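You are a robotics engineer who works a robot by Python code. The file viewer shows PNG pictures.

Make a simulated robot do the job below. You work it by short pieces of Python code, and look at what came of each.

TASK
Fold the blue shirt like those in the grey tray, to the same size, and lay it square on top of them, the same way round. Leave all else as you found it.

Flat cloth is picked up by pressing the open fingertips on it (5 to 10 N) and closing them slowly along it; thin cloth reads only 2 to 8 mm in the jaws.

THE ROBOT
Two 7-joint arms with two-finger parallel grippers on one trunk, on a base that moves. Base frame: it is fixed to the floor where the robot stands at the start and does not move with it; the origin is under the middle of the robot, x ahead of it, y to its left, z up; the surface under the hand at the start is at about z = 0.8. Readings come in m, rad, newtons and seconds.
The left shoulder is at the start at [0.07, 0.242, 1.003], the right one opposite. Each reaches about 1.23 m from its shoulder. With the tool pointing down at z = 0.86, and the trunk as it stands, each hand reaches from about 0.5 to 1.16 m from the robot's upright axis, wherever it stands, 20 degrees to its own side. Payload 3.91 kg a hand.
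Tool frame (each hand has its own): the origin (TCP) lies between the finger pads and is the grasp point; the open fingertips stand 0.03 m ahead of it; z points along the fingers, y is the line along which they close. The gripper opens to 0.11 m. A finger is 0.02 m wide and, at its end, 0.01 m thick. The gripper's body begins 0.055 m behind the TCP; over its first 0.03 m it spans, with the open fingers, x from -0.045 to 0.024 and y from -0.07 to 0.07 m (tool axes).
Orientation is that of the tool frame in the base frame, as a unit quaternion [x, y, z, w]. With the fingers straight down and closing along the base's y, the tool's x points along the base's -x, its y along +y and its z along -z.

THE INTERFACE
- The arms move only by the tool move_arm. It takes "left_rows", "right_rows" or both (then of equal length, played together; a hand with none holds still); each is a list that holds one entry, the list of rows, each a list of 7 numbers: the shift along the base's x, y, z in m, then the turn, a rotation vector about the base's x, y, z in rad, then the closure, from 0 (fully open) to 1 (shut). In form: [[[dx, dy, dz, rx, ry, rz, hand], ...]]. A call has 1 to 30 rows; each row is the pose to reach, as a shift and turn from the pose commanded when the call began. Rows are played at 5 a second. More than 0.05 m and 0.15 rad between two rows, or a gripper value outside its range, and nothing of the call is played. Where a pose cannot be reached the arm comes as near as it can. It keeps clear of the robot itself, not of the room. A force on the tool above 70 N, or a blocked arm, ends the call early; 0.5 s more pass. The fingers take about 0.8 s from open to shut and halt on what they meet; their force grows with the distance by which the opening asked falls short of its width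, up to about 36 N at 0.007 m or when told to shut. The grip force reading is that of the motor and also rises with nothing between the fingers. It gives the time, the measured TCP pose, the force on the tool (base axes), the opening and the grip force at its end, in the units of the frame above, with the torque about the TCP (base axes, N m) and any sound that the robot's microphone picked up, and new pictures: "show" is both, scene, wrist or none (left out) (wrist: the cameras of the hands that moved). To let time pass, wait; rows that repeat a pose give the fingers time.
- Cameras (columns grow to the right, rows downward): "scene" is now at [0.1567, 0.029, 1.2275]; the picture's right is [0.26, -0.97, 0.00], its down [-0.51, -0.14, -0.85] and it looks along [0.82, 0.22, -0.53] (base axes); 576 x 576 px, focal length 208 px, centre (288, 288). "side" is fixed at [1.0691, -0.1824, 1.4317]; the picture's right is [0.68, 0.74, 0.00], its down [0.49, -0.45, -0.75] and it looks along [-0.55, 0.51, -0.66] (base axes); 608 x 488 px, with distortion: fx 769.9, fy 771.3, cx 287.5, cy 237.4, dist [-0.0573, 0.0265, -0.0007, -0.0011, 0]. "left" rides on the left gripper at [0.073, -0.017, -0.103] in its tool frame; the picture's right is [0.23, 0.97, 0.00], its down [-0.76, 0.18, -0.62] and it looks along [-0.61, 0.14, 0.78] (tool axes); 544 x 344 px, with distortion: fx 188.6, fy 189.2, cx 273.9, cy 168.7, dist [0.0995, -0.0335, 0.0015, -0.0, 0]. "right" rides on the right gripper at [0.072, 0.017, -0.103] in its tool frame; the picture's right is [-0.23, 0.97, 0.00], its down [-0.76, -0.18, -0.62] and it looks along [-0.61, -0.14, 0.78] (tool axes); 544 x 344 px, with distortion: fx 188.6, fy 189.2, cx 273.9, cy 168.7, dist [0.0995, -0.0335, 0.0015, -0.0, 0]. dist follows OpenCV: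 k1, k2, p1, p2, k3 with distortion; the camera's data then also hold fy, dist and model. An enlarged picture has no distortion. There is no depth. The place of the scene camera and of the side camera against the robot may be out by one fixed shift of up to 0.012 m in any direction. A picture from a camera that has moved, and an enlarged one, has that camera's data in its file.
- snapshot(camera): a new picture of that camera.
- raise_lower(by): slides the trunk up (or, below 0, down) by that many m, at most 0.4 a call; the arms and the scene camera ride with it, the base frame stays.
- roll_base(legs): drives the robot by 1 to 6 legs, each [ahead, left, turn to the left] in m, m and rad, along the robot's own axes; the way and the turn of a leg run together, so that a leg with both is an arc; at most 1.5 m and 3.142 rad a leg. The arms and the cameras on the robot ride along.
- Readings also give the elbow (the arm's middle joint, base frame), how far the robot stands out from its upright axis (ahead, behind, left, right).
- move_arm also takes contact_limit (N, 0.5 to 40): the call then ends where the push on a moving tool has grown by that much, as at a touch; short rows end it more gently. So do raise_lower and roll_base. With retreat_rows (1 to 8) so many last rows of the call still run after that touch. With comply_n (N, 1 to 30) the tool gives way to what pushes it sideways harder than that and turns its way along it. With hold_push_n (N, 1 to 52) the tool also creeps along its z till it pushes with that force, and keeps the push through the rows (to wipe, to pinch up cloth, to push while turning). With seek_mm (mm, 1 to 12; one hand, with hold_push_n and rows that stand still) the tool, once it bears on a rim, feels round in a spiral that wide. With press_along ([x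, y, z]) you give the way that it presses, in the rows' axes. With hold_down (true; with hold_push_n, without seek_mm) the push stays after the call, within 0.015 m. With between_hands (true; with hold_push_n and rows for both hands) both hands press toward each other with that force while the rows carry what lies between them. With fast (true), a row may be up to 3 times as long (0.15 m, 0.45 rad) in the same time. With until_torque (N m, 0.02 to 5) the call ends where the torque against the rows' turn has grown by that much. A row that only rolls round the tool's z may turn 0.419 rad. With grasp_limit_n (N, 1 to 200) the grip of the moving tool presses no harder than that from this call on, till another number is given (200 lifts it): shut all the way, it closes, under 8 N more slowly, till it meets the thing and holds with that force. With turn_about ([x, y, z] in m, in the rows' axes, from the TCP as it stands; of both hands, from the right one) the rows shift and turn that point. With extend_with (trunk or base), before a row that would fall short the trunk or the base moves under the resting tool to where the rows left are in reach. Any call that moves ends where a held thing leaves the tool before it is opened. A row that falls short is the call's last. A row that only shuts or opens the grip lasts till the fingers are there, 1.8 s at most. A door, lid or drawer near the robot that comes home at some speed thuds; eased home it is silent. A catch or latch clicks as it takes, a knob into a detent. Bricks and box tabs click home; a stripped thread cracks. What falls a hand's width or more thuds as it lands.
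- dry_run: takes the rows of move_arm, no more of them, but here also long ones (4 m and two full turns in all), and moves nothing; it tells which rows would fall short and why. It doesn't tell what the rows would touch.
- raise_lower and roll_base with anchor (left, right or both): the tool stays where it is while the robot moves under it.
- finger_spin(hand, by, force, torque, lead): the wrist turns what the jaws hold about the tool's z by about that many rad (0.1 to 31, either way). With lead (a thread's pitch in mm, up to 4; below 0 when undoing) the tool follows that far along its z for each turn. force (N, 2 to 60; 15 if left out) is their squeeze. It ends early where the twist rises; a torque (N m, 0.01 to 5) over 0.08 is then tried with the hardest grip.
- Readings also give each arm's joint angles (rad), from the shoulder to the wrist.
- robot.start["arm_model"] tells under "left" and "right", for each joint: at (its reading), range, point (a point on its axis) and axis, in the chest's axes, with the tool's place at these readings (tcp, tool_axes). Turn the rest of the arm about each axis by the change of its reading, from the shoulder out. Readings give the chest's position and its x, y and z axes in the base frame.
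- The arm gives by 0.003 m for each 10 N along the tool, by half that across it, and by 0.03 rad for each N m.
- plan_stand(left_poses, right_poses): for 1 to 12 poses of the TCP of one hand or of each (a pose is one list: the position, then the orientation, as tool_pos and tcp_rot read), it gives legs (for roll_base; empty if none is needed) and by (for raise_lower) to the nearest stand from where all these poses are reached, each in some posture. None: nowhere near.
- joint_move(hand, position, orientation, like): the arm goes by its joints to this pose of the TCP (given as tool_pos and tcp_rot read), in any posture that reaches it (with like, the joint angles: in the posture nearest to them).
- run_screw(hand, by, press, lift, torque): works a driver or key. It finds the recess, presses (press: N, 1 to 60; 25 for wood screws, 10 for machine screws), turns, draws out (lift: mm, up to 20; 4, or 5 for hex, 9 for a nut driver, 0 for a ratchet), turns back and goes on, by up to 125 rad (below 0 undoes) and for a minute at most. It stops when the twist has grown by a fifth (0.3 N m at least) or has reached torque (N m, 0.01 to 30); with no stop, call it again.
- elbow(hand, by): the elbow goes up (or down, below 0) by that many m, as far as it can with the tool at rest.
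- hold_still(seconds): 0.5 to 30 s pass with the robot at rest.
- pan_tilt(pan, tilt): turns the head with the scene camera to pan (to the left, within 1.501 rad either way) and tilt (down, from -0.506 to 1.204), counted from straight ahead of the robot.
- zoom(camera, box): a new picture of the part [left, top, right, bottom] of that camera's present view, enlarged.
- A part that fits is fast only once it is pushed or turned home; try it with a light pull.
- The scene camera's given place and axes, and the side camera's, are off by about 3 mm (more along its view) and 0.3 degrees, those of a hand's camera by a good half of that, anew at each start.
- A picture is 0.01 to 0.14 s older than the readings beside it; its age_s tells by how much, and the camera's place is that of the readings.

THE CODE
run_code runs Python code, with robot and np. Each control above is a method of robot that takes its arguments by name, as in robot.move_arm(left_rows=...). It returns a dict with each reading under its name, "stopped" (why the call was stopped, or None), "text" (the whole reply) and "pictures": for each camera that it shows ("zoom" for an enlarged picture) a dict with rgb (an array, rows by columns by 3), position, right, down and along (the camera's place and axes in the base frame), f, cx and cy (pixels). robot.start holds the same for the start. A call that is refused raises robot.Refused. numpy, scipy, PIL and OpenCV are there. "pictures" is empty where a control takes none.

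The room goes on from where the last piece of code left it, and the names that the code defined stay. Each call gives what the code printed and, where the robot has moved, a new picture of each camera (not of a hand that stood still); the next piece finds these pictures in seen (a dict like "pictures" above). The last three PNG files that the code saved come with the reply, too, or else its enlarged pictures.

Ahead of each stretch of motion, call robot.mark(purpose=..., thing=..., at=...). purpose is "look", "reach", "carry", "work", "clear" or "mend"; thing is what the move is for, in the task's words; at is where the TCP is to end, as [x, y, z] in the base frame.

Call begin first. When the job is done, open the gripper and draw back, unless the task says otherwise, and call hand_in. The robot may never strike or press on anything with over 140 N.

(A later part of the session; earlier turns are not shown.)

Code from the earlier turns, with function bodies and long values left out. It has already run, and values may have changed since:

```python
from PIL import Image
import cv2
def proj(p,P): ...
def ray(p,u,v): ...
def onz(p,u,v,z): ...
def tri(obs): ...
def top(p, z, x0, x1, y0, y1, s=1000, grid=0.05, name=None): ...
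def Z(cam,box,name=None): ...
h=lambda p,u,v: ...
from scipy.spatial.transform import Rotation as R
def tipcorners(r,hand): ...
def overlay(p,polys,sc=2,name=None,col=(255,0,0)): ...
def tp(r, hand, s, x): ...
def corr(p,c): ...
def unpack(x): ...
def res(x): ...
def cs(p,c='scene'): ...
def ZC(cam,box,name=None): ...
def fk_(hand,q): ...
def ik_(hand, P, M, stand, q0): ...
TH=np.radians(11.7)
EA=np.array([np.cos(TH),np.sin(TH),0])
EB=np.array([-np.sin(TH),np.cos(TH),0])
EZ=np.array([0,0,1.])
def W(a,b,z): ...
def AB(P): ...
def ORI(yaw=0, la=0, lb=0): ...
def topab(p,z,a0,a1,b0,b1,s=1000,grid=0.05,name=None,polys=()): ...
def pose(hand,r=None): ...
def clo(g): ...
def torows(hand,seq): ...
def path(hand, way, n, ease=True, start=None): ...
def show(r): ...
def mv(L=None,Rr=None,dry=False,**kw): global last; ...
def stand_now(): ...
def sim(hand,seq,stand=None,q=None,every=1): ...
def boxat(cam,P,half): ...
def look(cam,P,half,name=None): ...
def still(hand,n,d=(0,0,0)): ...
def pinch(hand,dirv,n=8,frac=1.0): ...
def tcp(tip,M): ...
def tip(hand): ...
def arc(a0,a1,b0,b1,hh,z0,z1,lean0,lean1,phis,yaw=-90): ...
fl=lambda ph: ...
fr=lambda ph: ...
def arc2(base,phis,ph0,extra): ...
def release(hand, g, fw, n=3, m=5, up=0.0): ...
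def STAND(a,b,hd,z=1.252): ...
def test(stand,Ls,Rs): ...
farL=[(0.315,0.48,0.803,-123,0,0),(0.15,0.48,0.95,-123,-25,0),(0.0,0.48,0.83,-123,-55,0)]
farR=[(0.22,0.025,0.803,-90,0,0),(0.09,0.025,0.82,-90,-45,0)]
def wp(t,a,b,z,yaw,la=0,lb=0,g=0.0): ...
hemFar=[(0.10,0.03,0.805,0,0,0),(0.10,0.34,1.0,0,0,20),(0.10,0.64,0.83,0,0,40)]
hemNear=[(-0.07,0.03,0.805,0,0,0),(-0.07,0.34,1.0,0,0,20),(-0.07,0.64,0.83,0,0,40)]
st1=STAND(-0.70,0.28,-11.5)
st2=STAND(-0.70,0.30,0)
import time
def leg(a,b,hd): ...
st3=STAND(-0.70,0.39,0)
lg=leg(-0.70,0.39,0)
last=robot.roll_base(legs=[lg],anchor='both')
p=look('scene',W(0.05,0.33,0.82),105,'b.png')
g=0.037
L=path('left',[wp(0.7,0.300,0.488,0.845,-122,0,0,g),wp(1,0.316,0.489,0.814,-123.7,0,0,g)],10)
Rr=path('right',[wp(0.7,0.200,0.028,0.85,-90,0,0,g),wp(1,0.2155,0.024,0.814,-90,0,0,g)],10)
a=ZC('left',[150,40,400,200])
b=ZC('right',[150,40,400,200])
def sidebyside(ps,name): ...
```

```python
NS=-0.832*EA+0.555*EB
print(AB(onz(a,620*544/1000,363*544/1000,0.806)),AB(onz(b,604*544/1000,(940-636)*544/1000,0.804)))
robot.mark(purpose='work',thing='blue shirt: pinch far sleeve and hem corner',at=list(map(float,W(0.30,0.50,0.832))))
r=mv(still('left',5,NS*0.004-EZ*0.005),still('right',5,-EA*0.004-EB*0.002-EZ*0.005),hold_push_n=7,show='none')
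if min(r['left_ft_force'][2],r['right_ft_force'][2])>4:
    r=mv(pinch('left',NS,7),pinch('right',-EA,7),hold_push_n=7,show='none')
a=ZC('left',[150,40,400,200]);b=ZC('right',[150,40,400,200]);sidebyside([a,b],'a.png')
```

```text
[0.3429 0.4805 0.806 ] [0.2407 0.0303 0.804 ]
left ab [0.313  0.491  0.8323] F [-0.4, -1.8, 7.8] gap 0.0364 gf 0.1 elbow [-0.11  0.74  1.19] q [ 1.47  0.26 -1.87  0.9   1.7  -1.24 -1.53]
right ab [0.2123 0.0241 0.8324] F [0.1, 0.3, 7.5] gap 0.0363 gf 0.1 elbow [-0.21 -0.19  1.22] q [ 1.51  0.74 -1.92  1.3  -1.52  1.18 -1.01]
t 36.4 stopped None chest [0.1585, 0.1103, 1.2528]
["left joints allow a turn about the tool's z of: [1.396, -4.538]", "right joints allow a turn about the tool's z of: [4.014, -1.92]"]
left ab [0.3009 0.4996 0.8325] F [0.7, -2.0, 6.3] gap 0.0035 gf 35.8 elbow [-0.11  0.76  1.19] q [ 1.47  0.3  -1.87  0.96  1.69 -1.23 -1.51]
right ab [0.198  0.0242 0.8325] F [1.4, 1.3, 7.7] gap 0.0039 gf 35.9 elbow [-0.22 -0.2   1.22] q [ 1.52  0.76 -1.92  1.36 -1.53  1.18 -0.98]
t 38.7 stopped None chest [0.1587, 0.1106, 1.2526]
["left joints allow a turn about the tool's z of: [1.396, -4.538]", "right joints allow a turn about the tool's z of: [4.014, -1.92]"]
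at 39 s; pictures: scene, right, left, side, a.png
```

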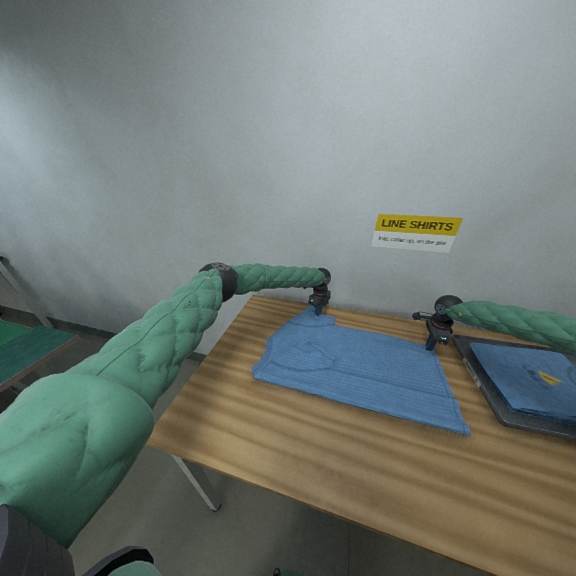

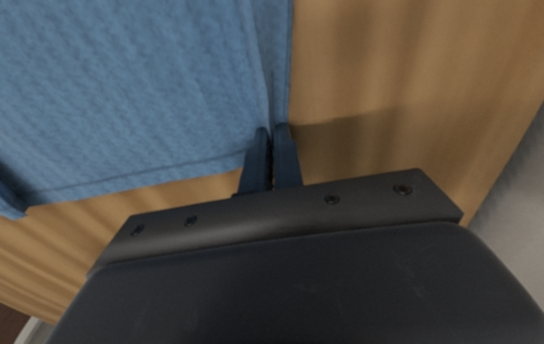

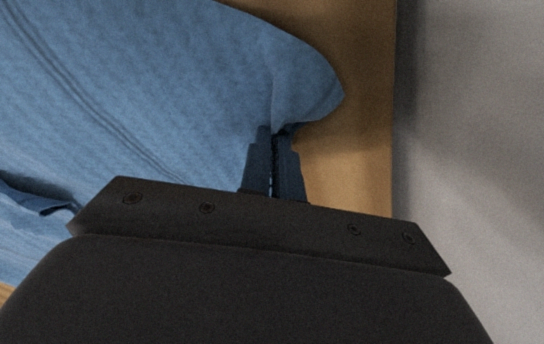

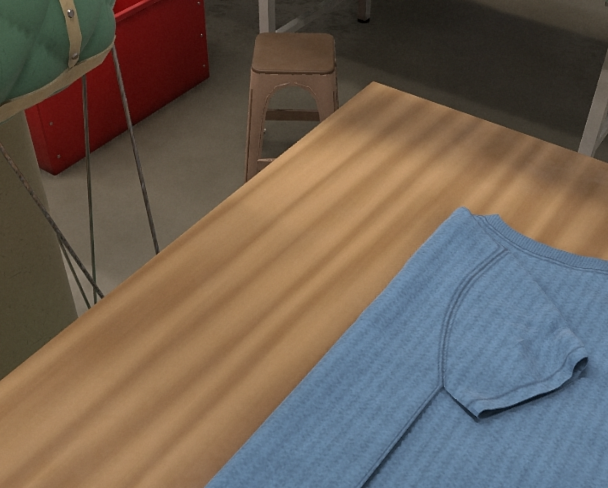

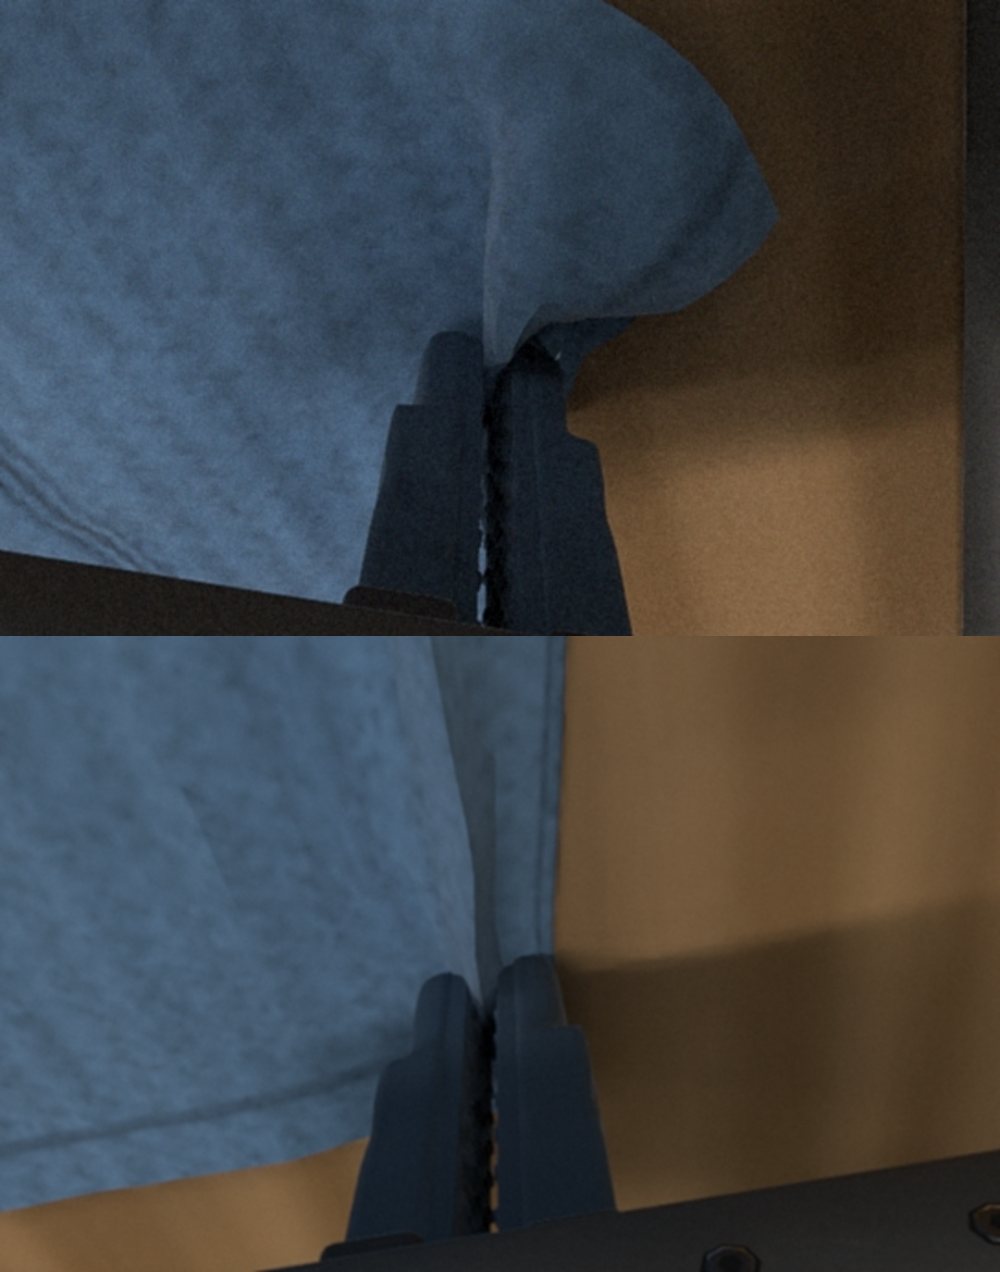

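```python
def farfold(phis):
    L=[];Rr=[]
    for ph in phis:
        s=(1-np.cos(ph))/2;u=ph/np.pi
        M=ORI(-123.7+67.4*u,la=-41*u,lb=-27*u*u)
        L.append((tcp(W(0.301+(0.036-0.301)*s,0.4996-0.008*s,0.803+0.024*u+0.108*np.sin(ph)),M),M,1.0))
        M=ORI(-90,la=-45*u)
        Rr.append((tcp(W(0.198+(0.124-0.198)*s,0.0242,0.803+0.017*u+0.031*np.sin(ph)),M),M,1.0))
    return L,Rr
L,Rr=farfold(np.linspace(0,np.pi,19)[1:])
mv(L,Rr,dry=True)
robot.mark(purpose='work',thing='blue shirt: fold the far side in',at=list(map(float,L[-1][0])))
r=mv(L,Rr,show='none')
p=look('scene',W(0.0,0.28,0.82),120,'b.png');topab(p,0.812,-0.25,0.3,-0.1,0.8,s=1200,name='a.png');
```

```text
left_rows max step 0.024 0.086
right_rows max step 0.008 0.044
every row is in reach
left ab [0.0175 0.4815 0.8434] F [-0.2, -0.4, 0.5] gap 0.0032 gf 36.3 elbow [-0.13  0.83  1.23] q [ 1.55  0.44 -2.13  1.97  0.64 -1.64  0.79]
right ab [0.103  0.024  0.8384] F [-0.4, 0.1, 0.3] gap 0.0038 gf 36.2 elbow [-0.35 -0.31  1.2 ] q [ 1.4   1.06 -1.91  1.9  -2.71  0.81 -0.14]
t 43.5 stopped None chest [0.1573, 0.1095, 1.2577]
["left joints allow a turn about the tool's z of: [4.014, -3.665]", "right joints allow a turn about the tool's z of: [4.363, -3.316]"]
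at 44 s; pictures: scene, right, left, side, b.png, a.png
```

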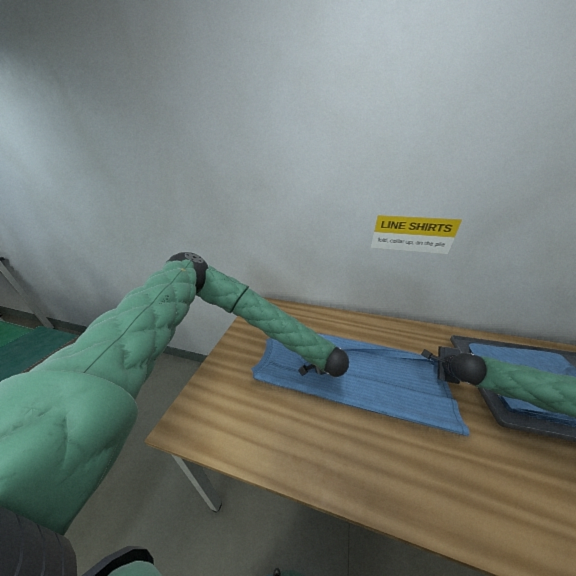

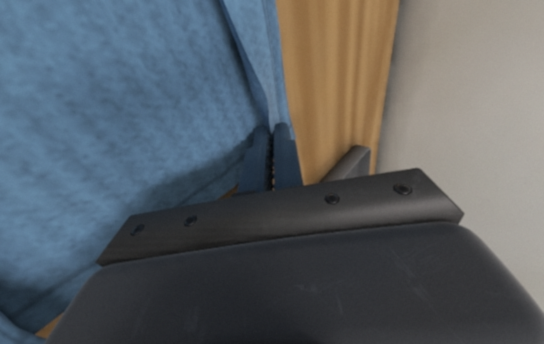

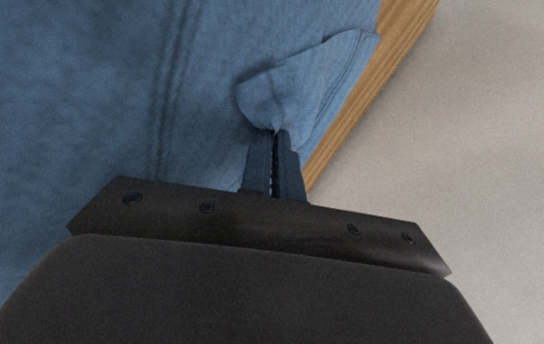

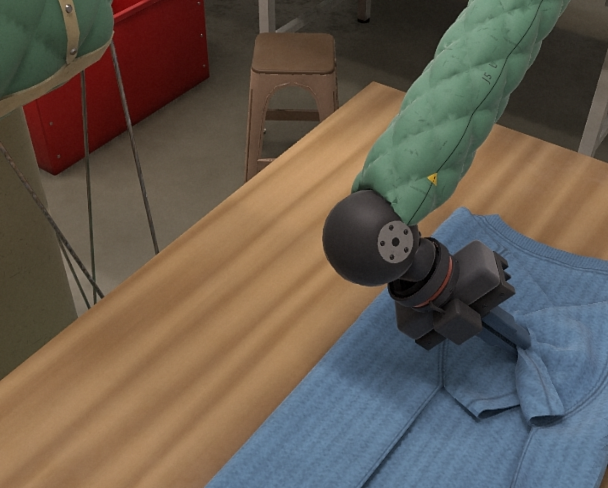

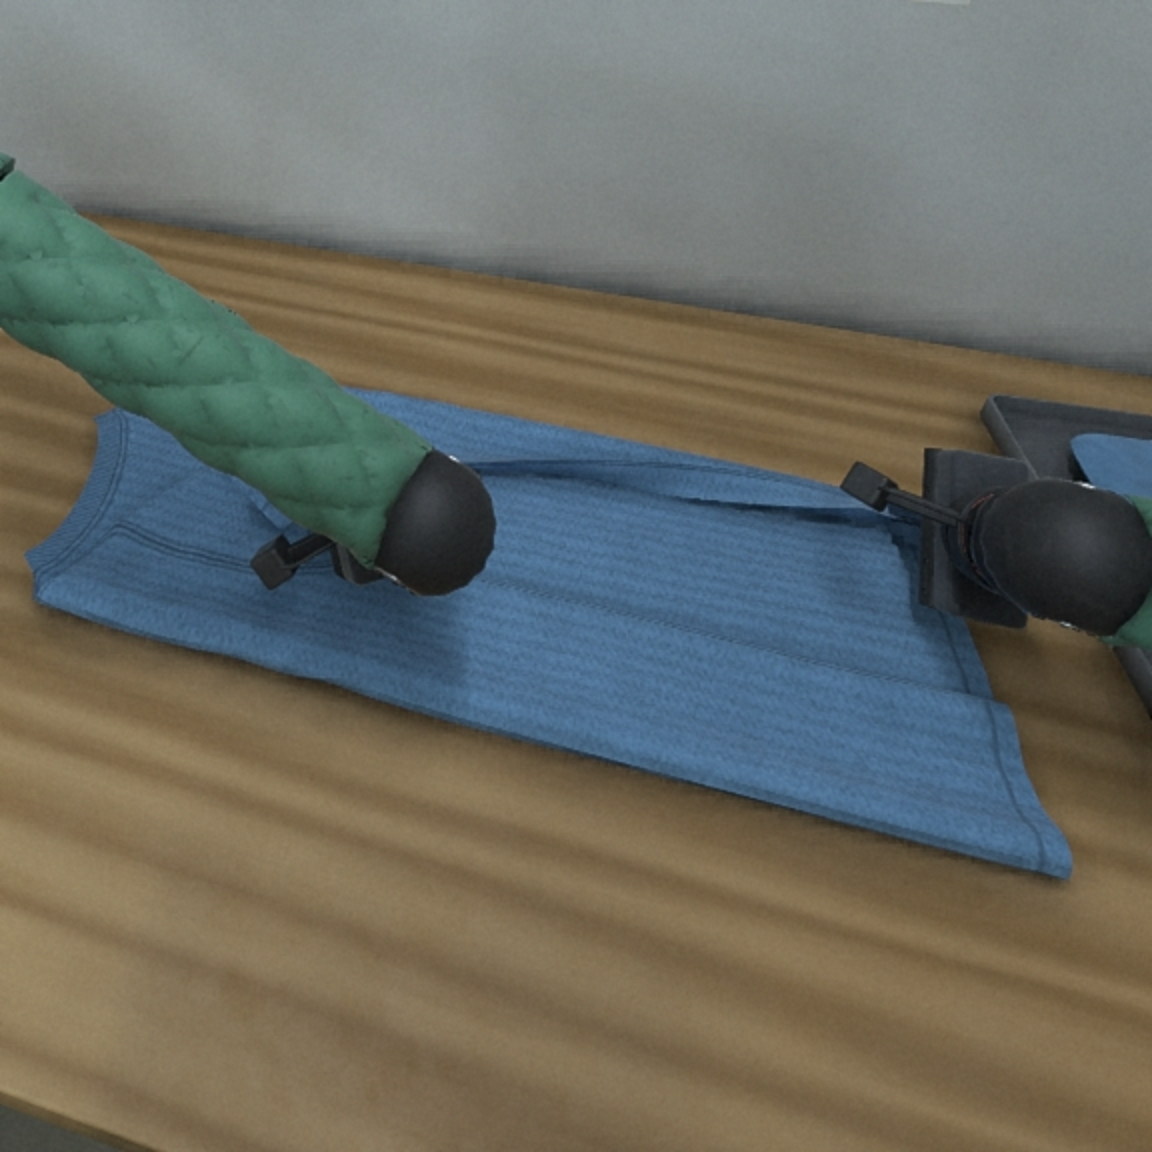

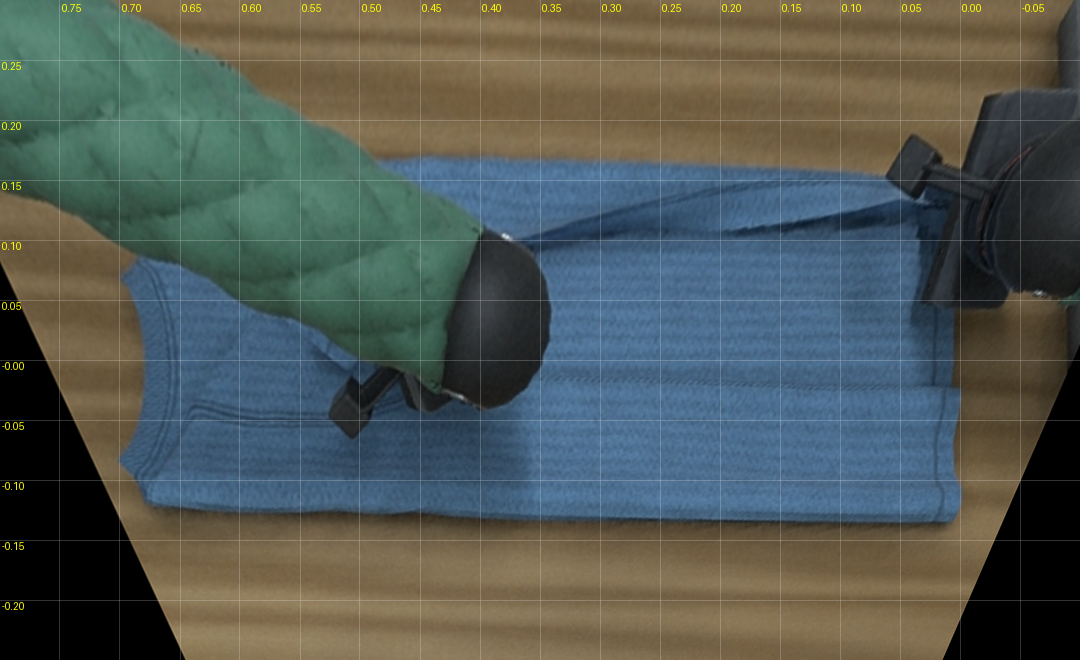

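```python
sdp=cs(seen['side'],'side')
print(AB(onz(sdp,607,474,0.808)),AB(onz(sdp,601,487,0.808)),AB(onz(sdp,534,426,0.812)))
def release2(hand,pre,g,fw,npre=2,n=3,m=6,up=0.0,dip=0.0):
    P,M=pose(hand);y=M[:,1]*np.sign(M[2,1]);out=[]
    for i in range(1,npre+1): out.append((P+np.array(pre)*i/npre,M,1.0))
    P=P+np.array(pre);g0=last[hand+'_finger_gap']
    for i in range(1,n+1):
        gi=g0+(g-g0)*i/n;out.append((P+y*(gi-g0)/2,M,clo(gi)))
    P1=out[-1][0];out.append(out[-1])
    for i in range(1,m+1): out.append((P1+np.array(fw)*i/m+EZ*(up*(i/m)**3-dip*min(1,2*i/m)),M,clo(g)))
    return out
L=release2('left',-EA*0.016-EZ*0.002,0.018,(-0.9*EA-0.44*EB)*0.085,up=0.008,dip=0.003)
Rr=release2('right',-EA*0.008,0.02,-EA*0.075,up=0.006)
mv(L,Rr,dry=True)
robot.mark(purpose='clear',thing='blue shirt',at=list(map(float,L[-1][0])))
r=mv(L,Rr,show='none')
p=look('scene',W(0.0,0.28,0.82),120);topab(p,0.812,-0.25,0.3,-0.1,0.8,s=1200,name='a.png');s1=look('side',W(0.03,0.48,0.815),130,'b.png')
```

```text
[0.1618 0.4086 0.808 ] [0.1617 0.3923 0.808 ] [0.0858 0.4162 0.812 ]
left_rows max step 0.015 0.0
right_rows max step 0.013 0.0
every row is in reach
left ab [-0.0723  0.4465  0.8522] F [-0.1, -0.6, 0.5] gap 0.0175 gf 0.0 elbow [-0.12  0.81  1.21] q [ 1.51  0.39 -2.11  2.11  0.65 -1.8   0.91]
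right ab [0.0241 0.0237 0.85  ] F [-0.1, -0.2, -0.1] gap 0.0197 gf 0.0 elbow [-0.4  -0.33  1.2 ] q [ 1.38  1.17 -1.92  2.08 -2.79  0.89 -0.09]
t 47.1 stopped None chest [0.1564, 0.1087, 1.2578]
["left joints allow a turn about the tool's z of: [4.189, -2.618]", "right joints allow a turn about the tool's z of: [4.363, -3.142]"]
at 47 s; pictures: scene, right, left, side, a.png, b.png
```

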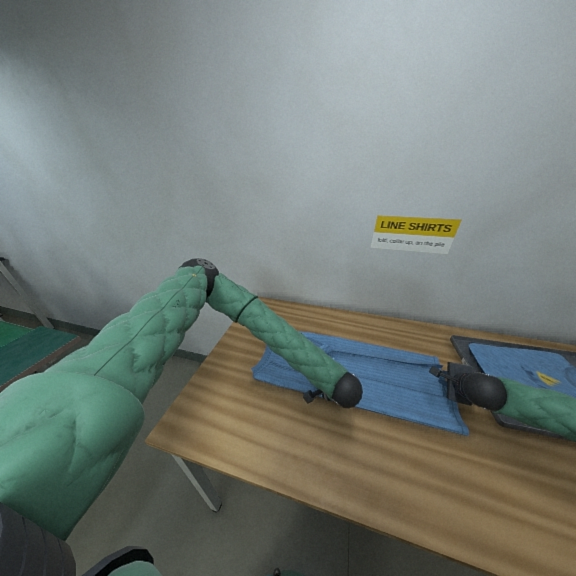

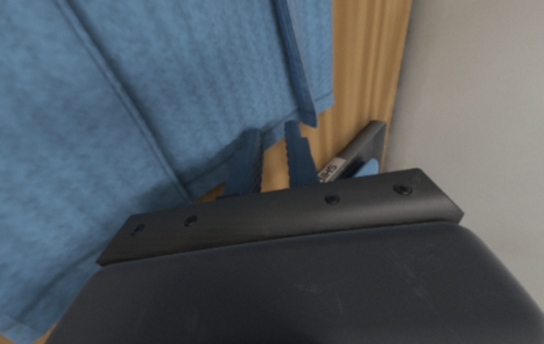

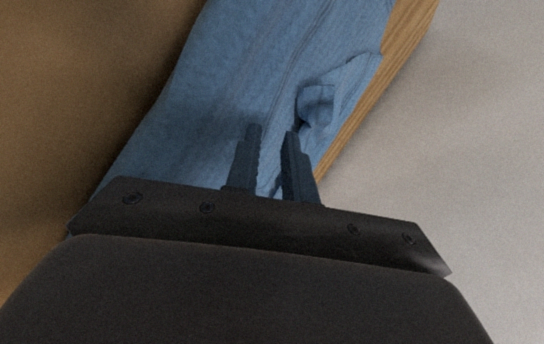

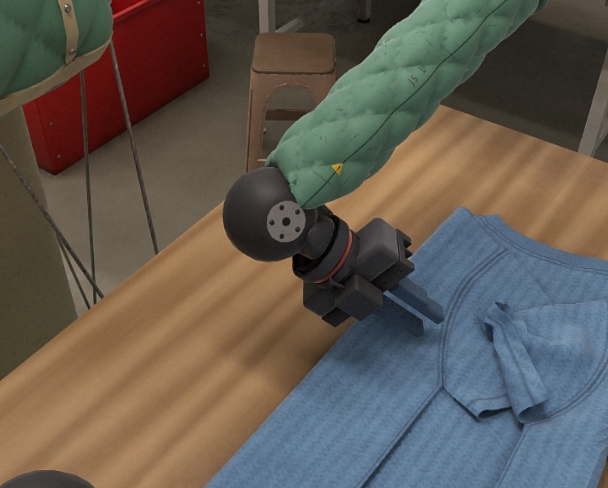

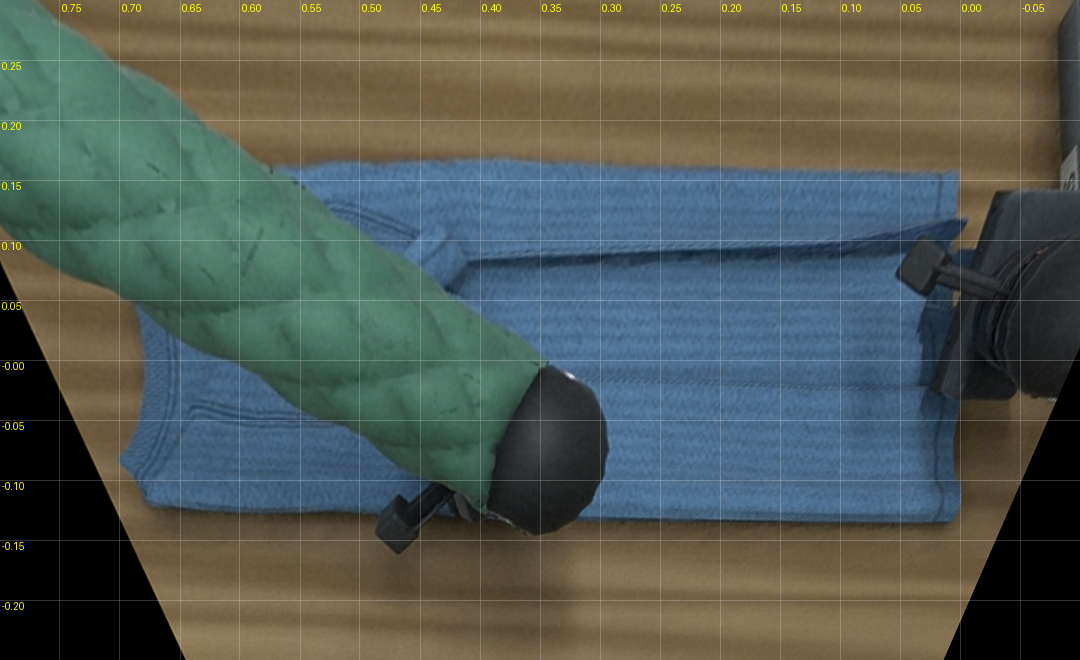

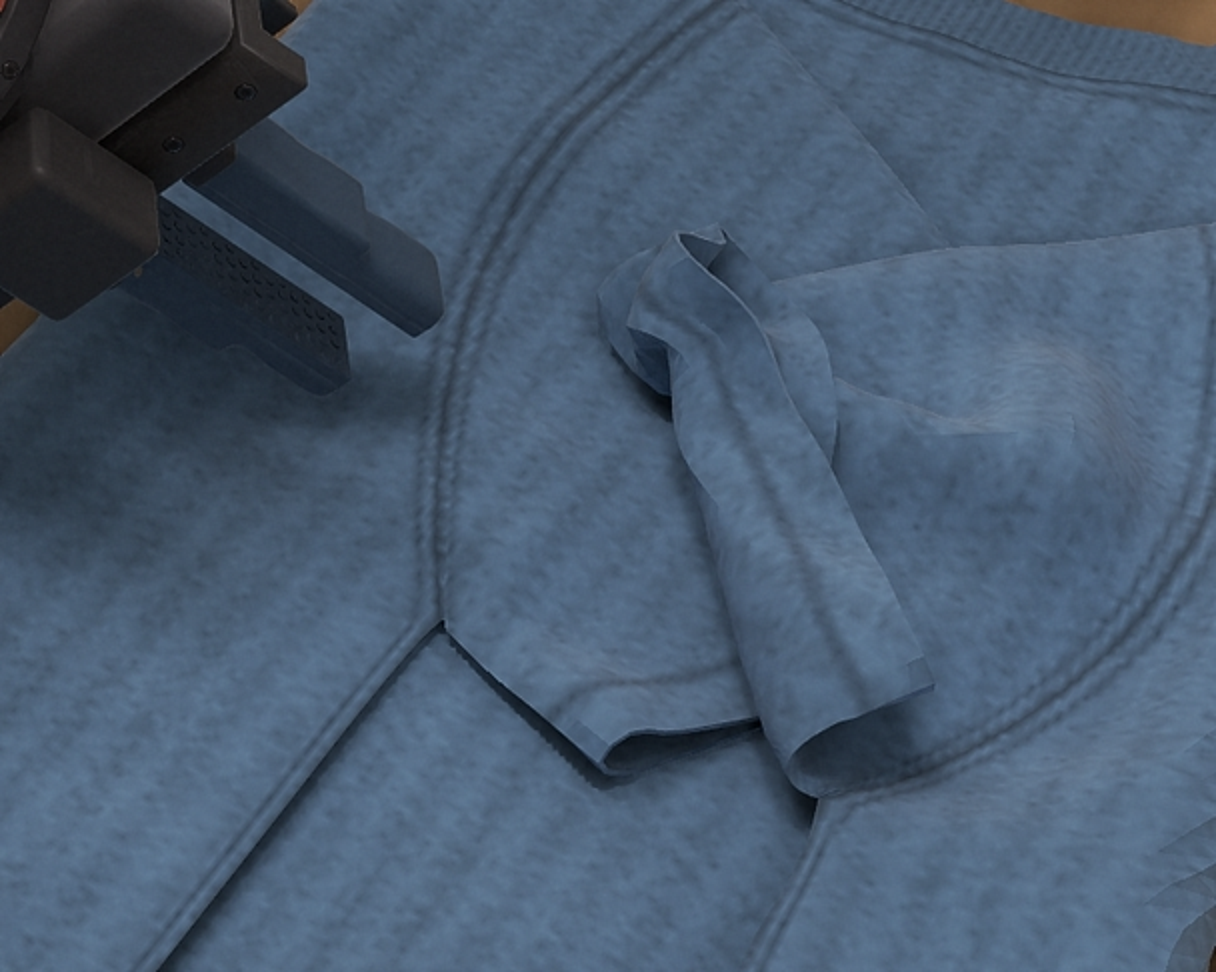

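```python
time.sleep(1.0)
s1=look('side',W(0.03,0.48,0.815),130);topab(s1,0.82,-0.08,0.18,0.35,0.65,s=2500,name='a.png')
s2=look('scene',W(0.1,0.08,0.82),50,'b.png');s3=ZC('right',[200,0,420,160],'c.png')
```

```text
at 47 s; pictures: a.png, b.png, c.png
```

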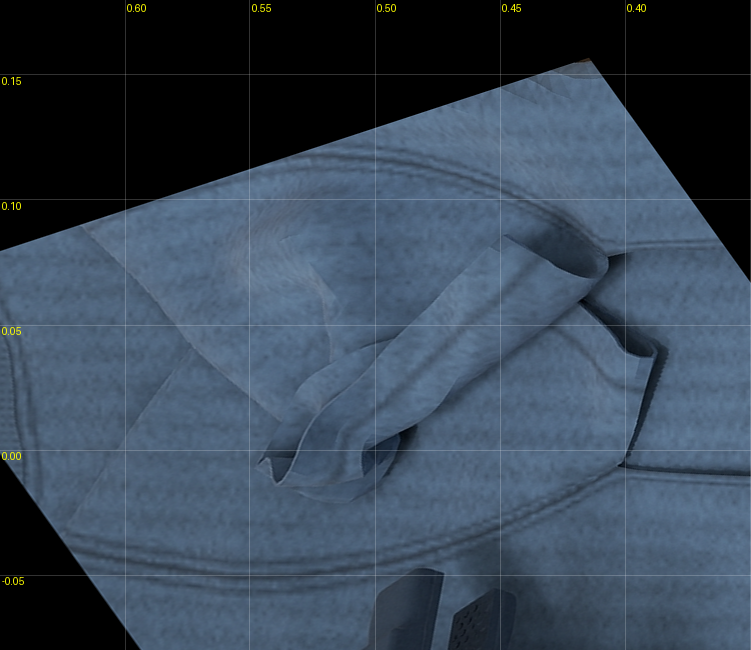

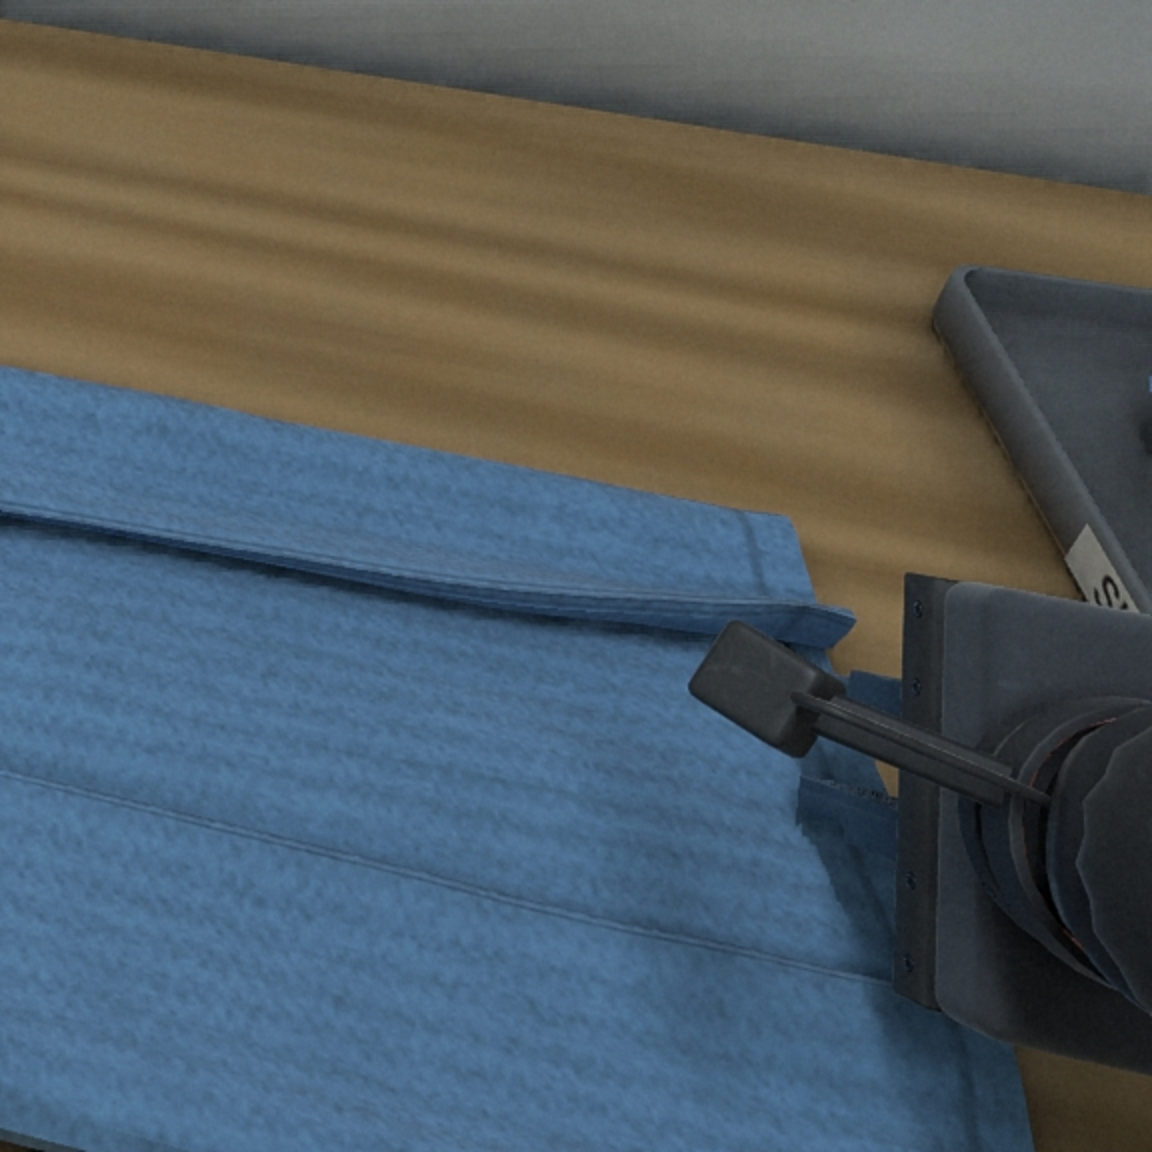

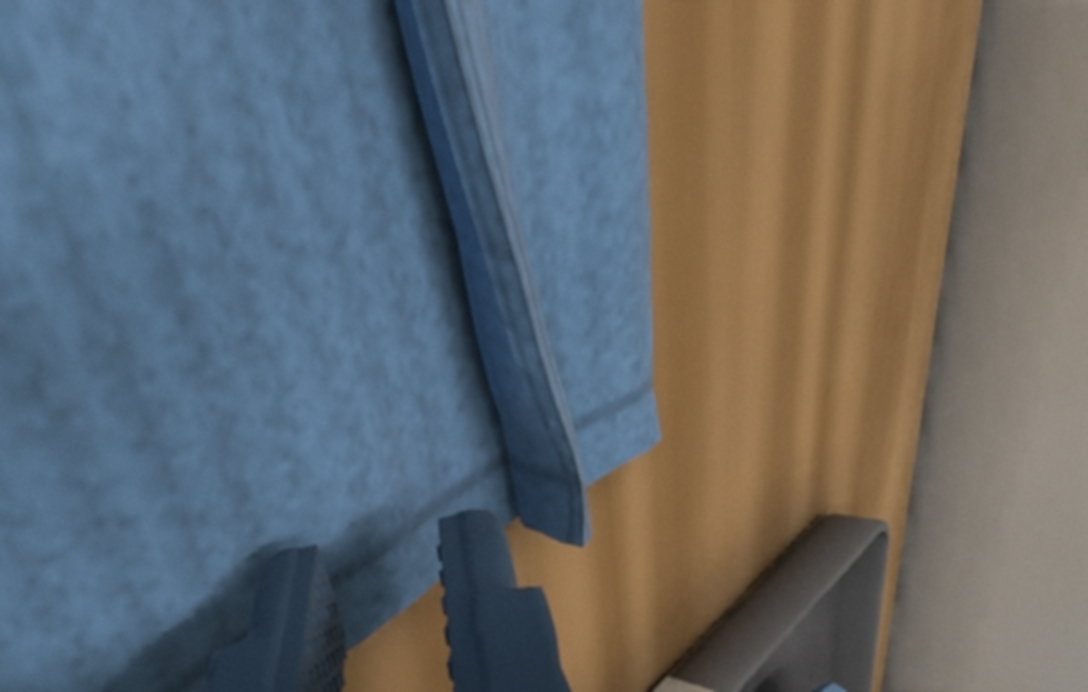

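```python
L=path('left',[wp(0.17,-0.015,0.485,0.872,-58,-26,-17,0.012),wp(0.38,0.072,0.524,0.86,-62,-5,-3,0.004),wp(0.5,0.070,0.524,0.8175,-63,0,0,0.004),wp(0.7,0.0,0.492,0.815,-63,0,0,0.004),wp(0.88,-0.072,0.462,0.8135,-60,0,0,0.004),wp(1,-0.085,0.42,0.865,-50,0,0,0.008)],26,ease=False)
Rr=path('right',[wp(0.17,0.075,0.026,0.86,-90,-30,0,0.012),wp(0.38,0.128,0.028,0.85,-90,-8,0,0.004),wp(0.5,0.122,0.028,0.811,-90,-3,0,0.004),wp(0.7,0.08,0.028,0.8075,-90,0,0,0.004),wp(0.88,0.035,0.028,0.8075,-88,0,0,0.004),wp(1,-0.005,0.028,0.855,-75,0,0,0.008)],26,ease=False)
mv(L,Rr,dry=True)
robot.mark(purpose='mend',thing='blue shirt: smooth the far cuff and flap',at=list(map(float,L[-1][0])))
r=mv(L,Rr,show='none')
p=look('scene',W(0.0,0.28,0.82),120);topab(p,0.812,-0.25,0.3,-0.1,0.8,s=1200,name='a.png');s1=look('side',W(0.03,0.48,0.815),130,'b.png')
```

```text
left_rows max step 0.028 0.094
right_rows max step 0.025 0.1
every row is in reach
left ab [-0.0849  0.4203  0.8947] F [-0.2, -0.3, 0.2] gap 0.0084 gf 0.1 elbow [-0.16  0.9   1.22] q [ 1.51  0.58 -1.84  2.06  1.37 -1.33  0.64]
right ab [-0.0052  0.0279  0.8854] F [0.0, -0.1, 0.0] gap 0.0073 gf 0.0 elbow [-0.34 -0.31  1.26] q [ 1.63  1.06 -1.99  1.94 -1.69  1.21 -0.95]
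t 53.4 stopped None chest [0.1569, 0.1096, 1.2557]
["left joints allow a turn about the tool's z of: [3.665, -2.443]", "right joints allow a turn about the tool's z of: [3.84, -1.92]"]
at 53 s; pictures: scene, right, left, side, a.png, b.png
```

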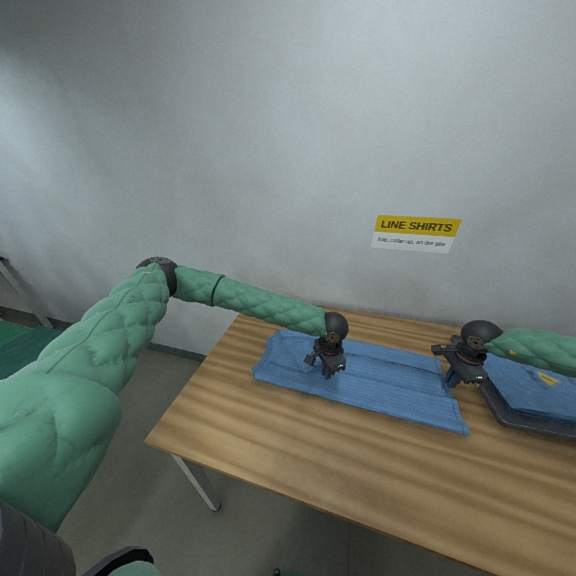

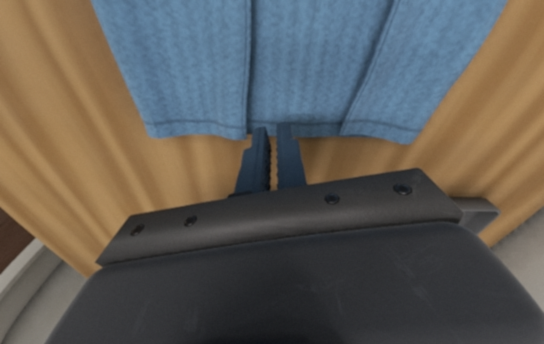

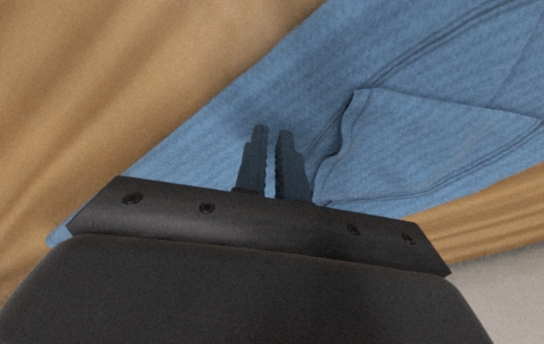

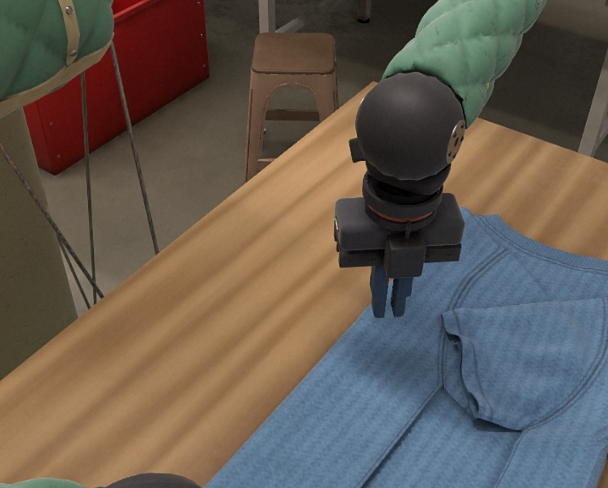

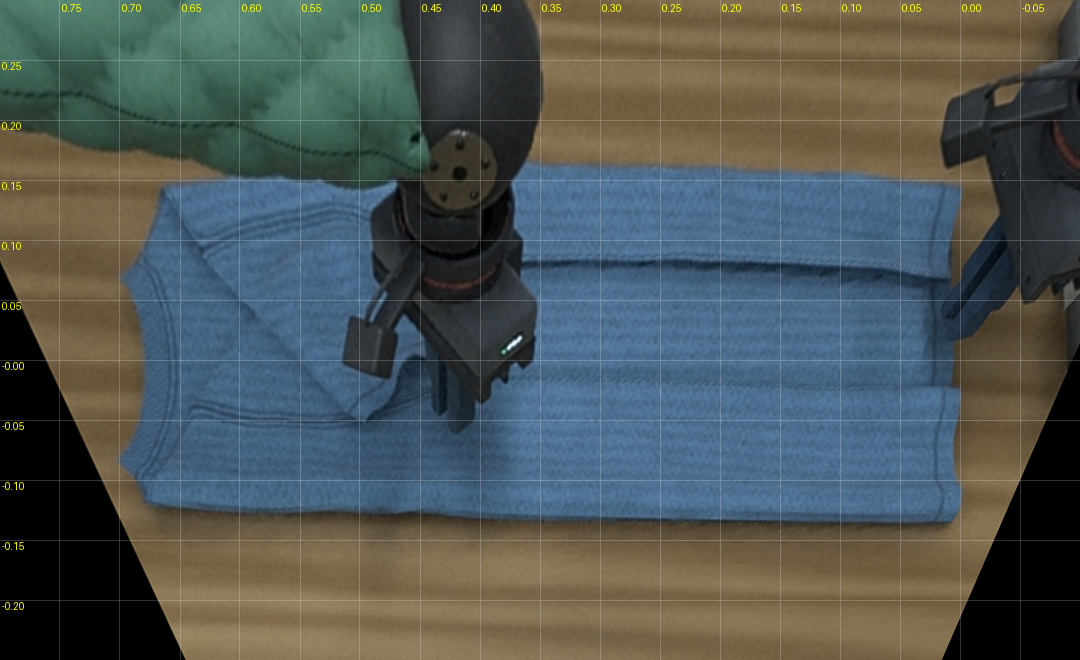

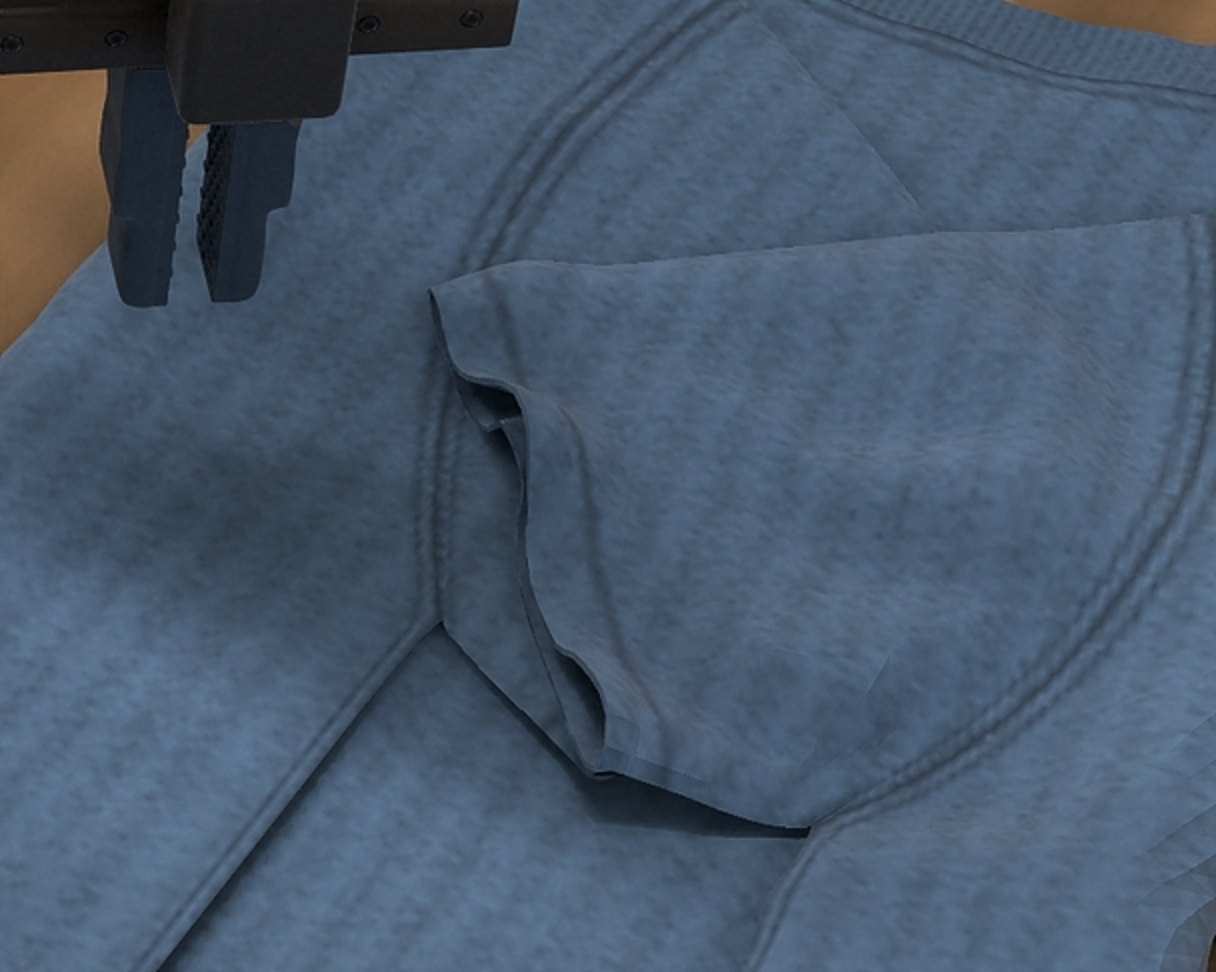

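```python
g=0.042
rp=cs(seen['right'],'right')
print([AB(onz(rp,u,v,0.808)).round(3) for u,v in[(150,137),(200,135),(245,139),(342,134),(380,137),(412,142)]])
L=path('left',[wp(0.45,0.06,0.24,0.88,-22,0,0,0.03),wp(0.85,0.103,0.048,0.845,-1,0,0,g),wp(1,0.103,0.039,0.816,0,0,0,g)],18)
Rr=path('right',[wp(0.5,-0.075,0.036,0.86,-25,0,0,0.035),wp(0.85,-0.085,0.039,0.84,-1,0,0,g),wp(1,-0.085,0.039,0.816,0,0,0,g)],18)
mv(L,Rr,dry=True)
robot.mark(purpose='reach',thing='blue shirt: hem',at=list(map(float,L[-1][0])))
r=mv(L,Rr,show='none')
a=ZC('left',[130,20,420,200]);b=ZC('right',[130,20,420,200]);sidebyside([a,b],'a.png')
p=look('scene',W(0.0,0.30,0.82),125);topab(p,0.812,-0.25,0.3,-0.1,0.8,s=1200,name='b.png');
```

```text
[array([-0.134, -0.006,  0.808]), array([-0.082, -0.002,  0.808]), array([-0.035, -0.005,  0.808]), array([0.07 , 0.005, 0.808]), array([0.11 , 0.002, 0.808]), array([ 0.146, -0.004,  0.808])]
left_rows max step 0.045 0.083
right_rows max step 0.01 0.113
every row is in reach
left ab [0.1035 0.0391 0.8459] F [0.2, -0.1, 0.0] gap 0.0414 gf 0.1 elbow [-0.12  0.48  1.15] q [ 1.37 -0.22 -1.73  0.95  1.47 -1.37  1.19]
right ab [-0.0844  0.039   0.8453] F [-0.2, -0.1, -0.3] gap 0.0423 gf 0.0 elbow [-0.36 -0.32  1.25] q [ 1.61  1.11 -2.08  2.09 -1.82  1.16 -2.12]
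t 58.0 stopped None chest [0.1585, 0.1056, 1.2582]
["left joints allow a turn about the tool's z of: [4.014, -1.745]", "right joints allow a turn about the tool's z of: [5.061, -0.873]"]
at 58 s; pictures: scene, right, left, side, a.png, b.png
```

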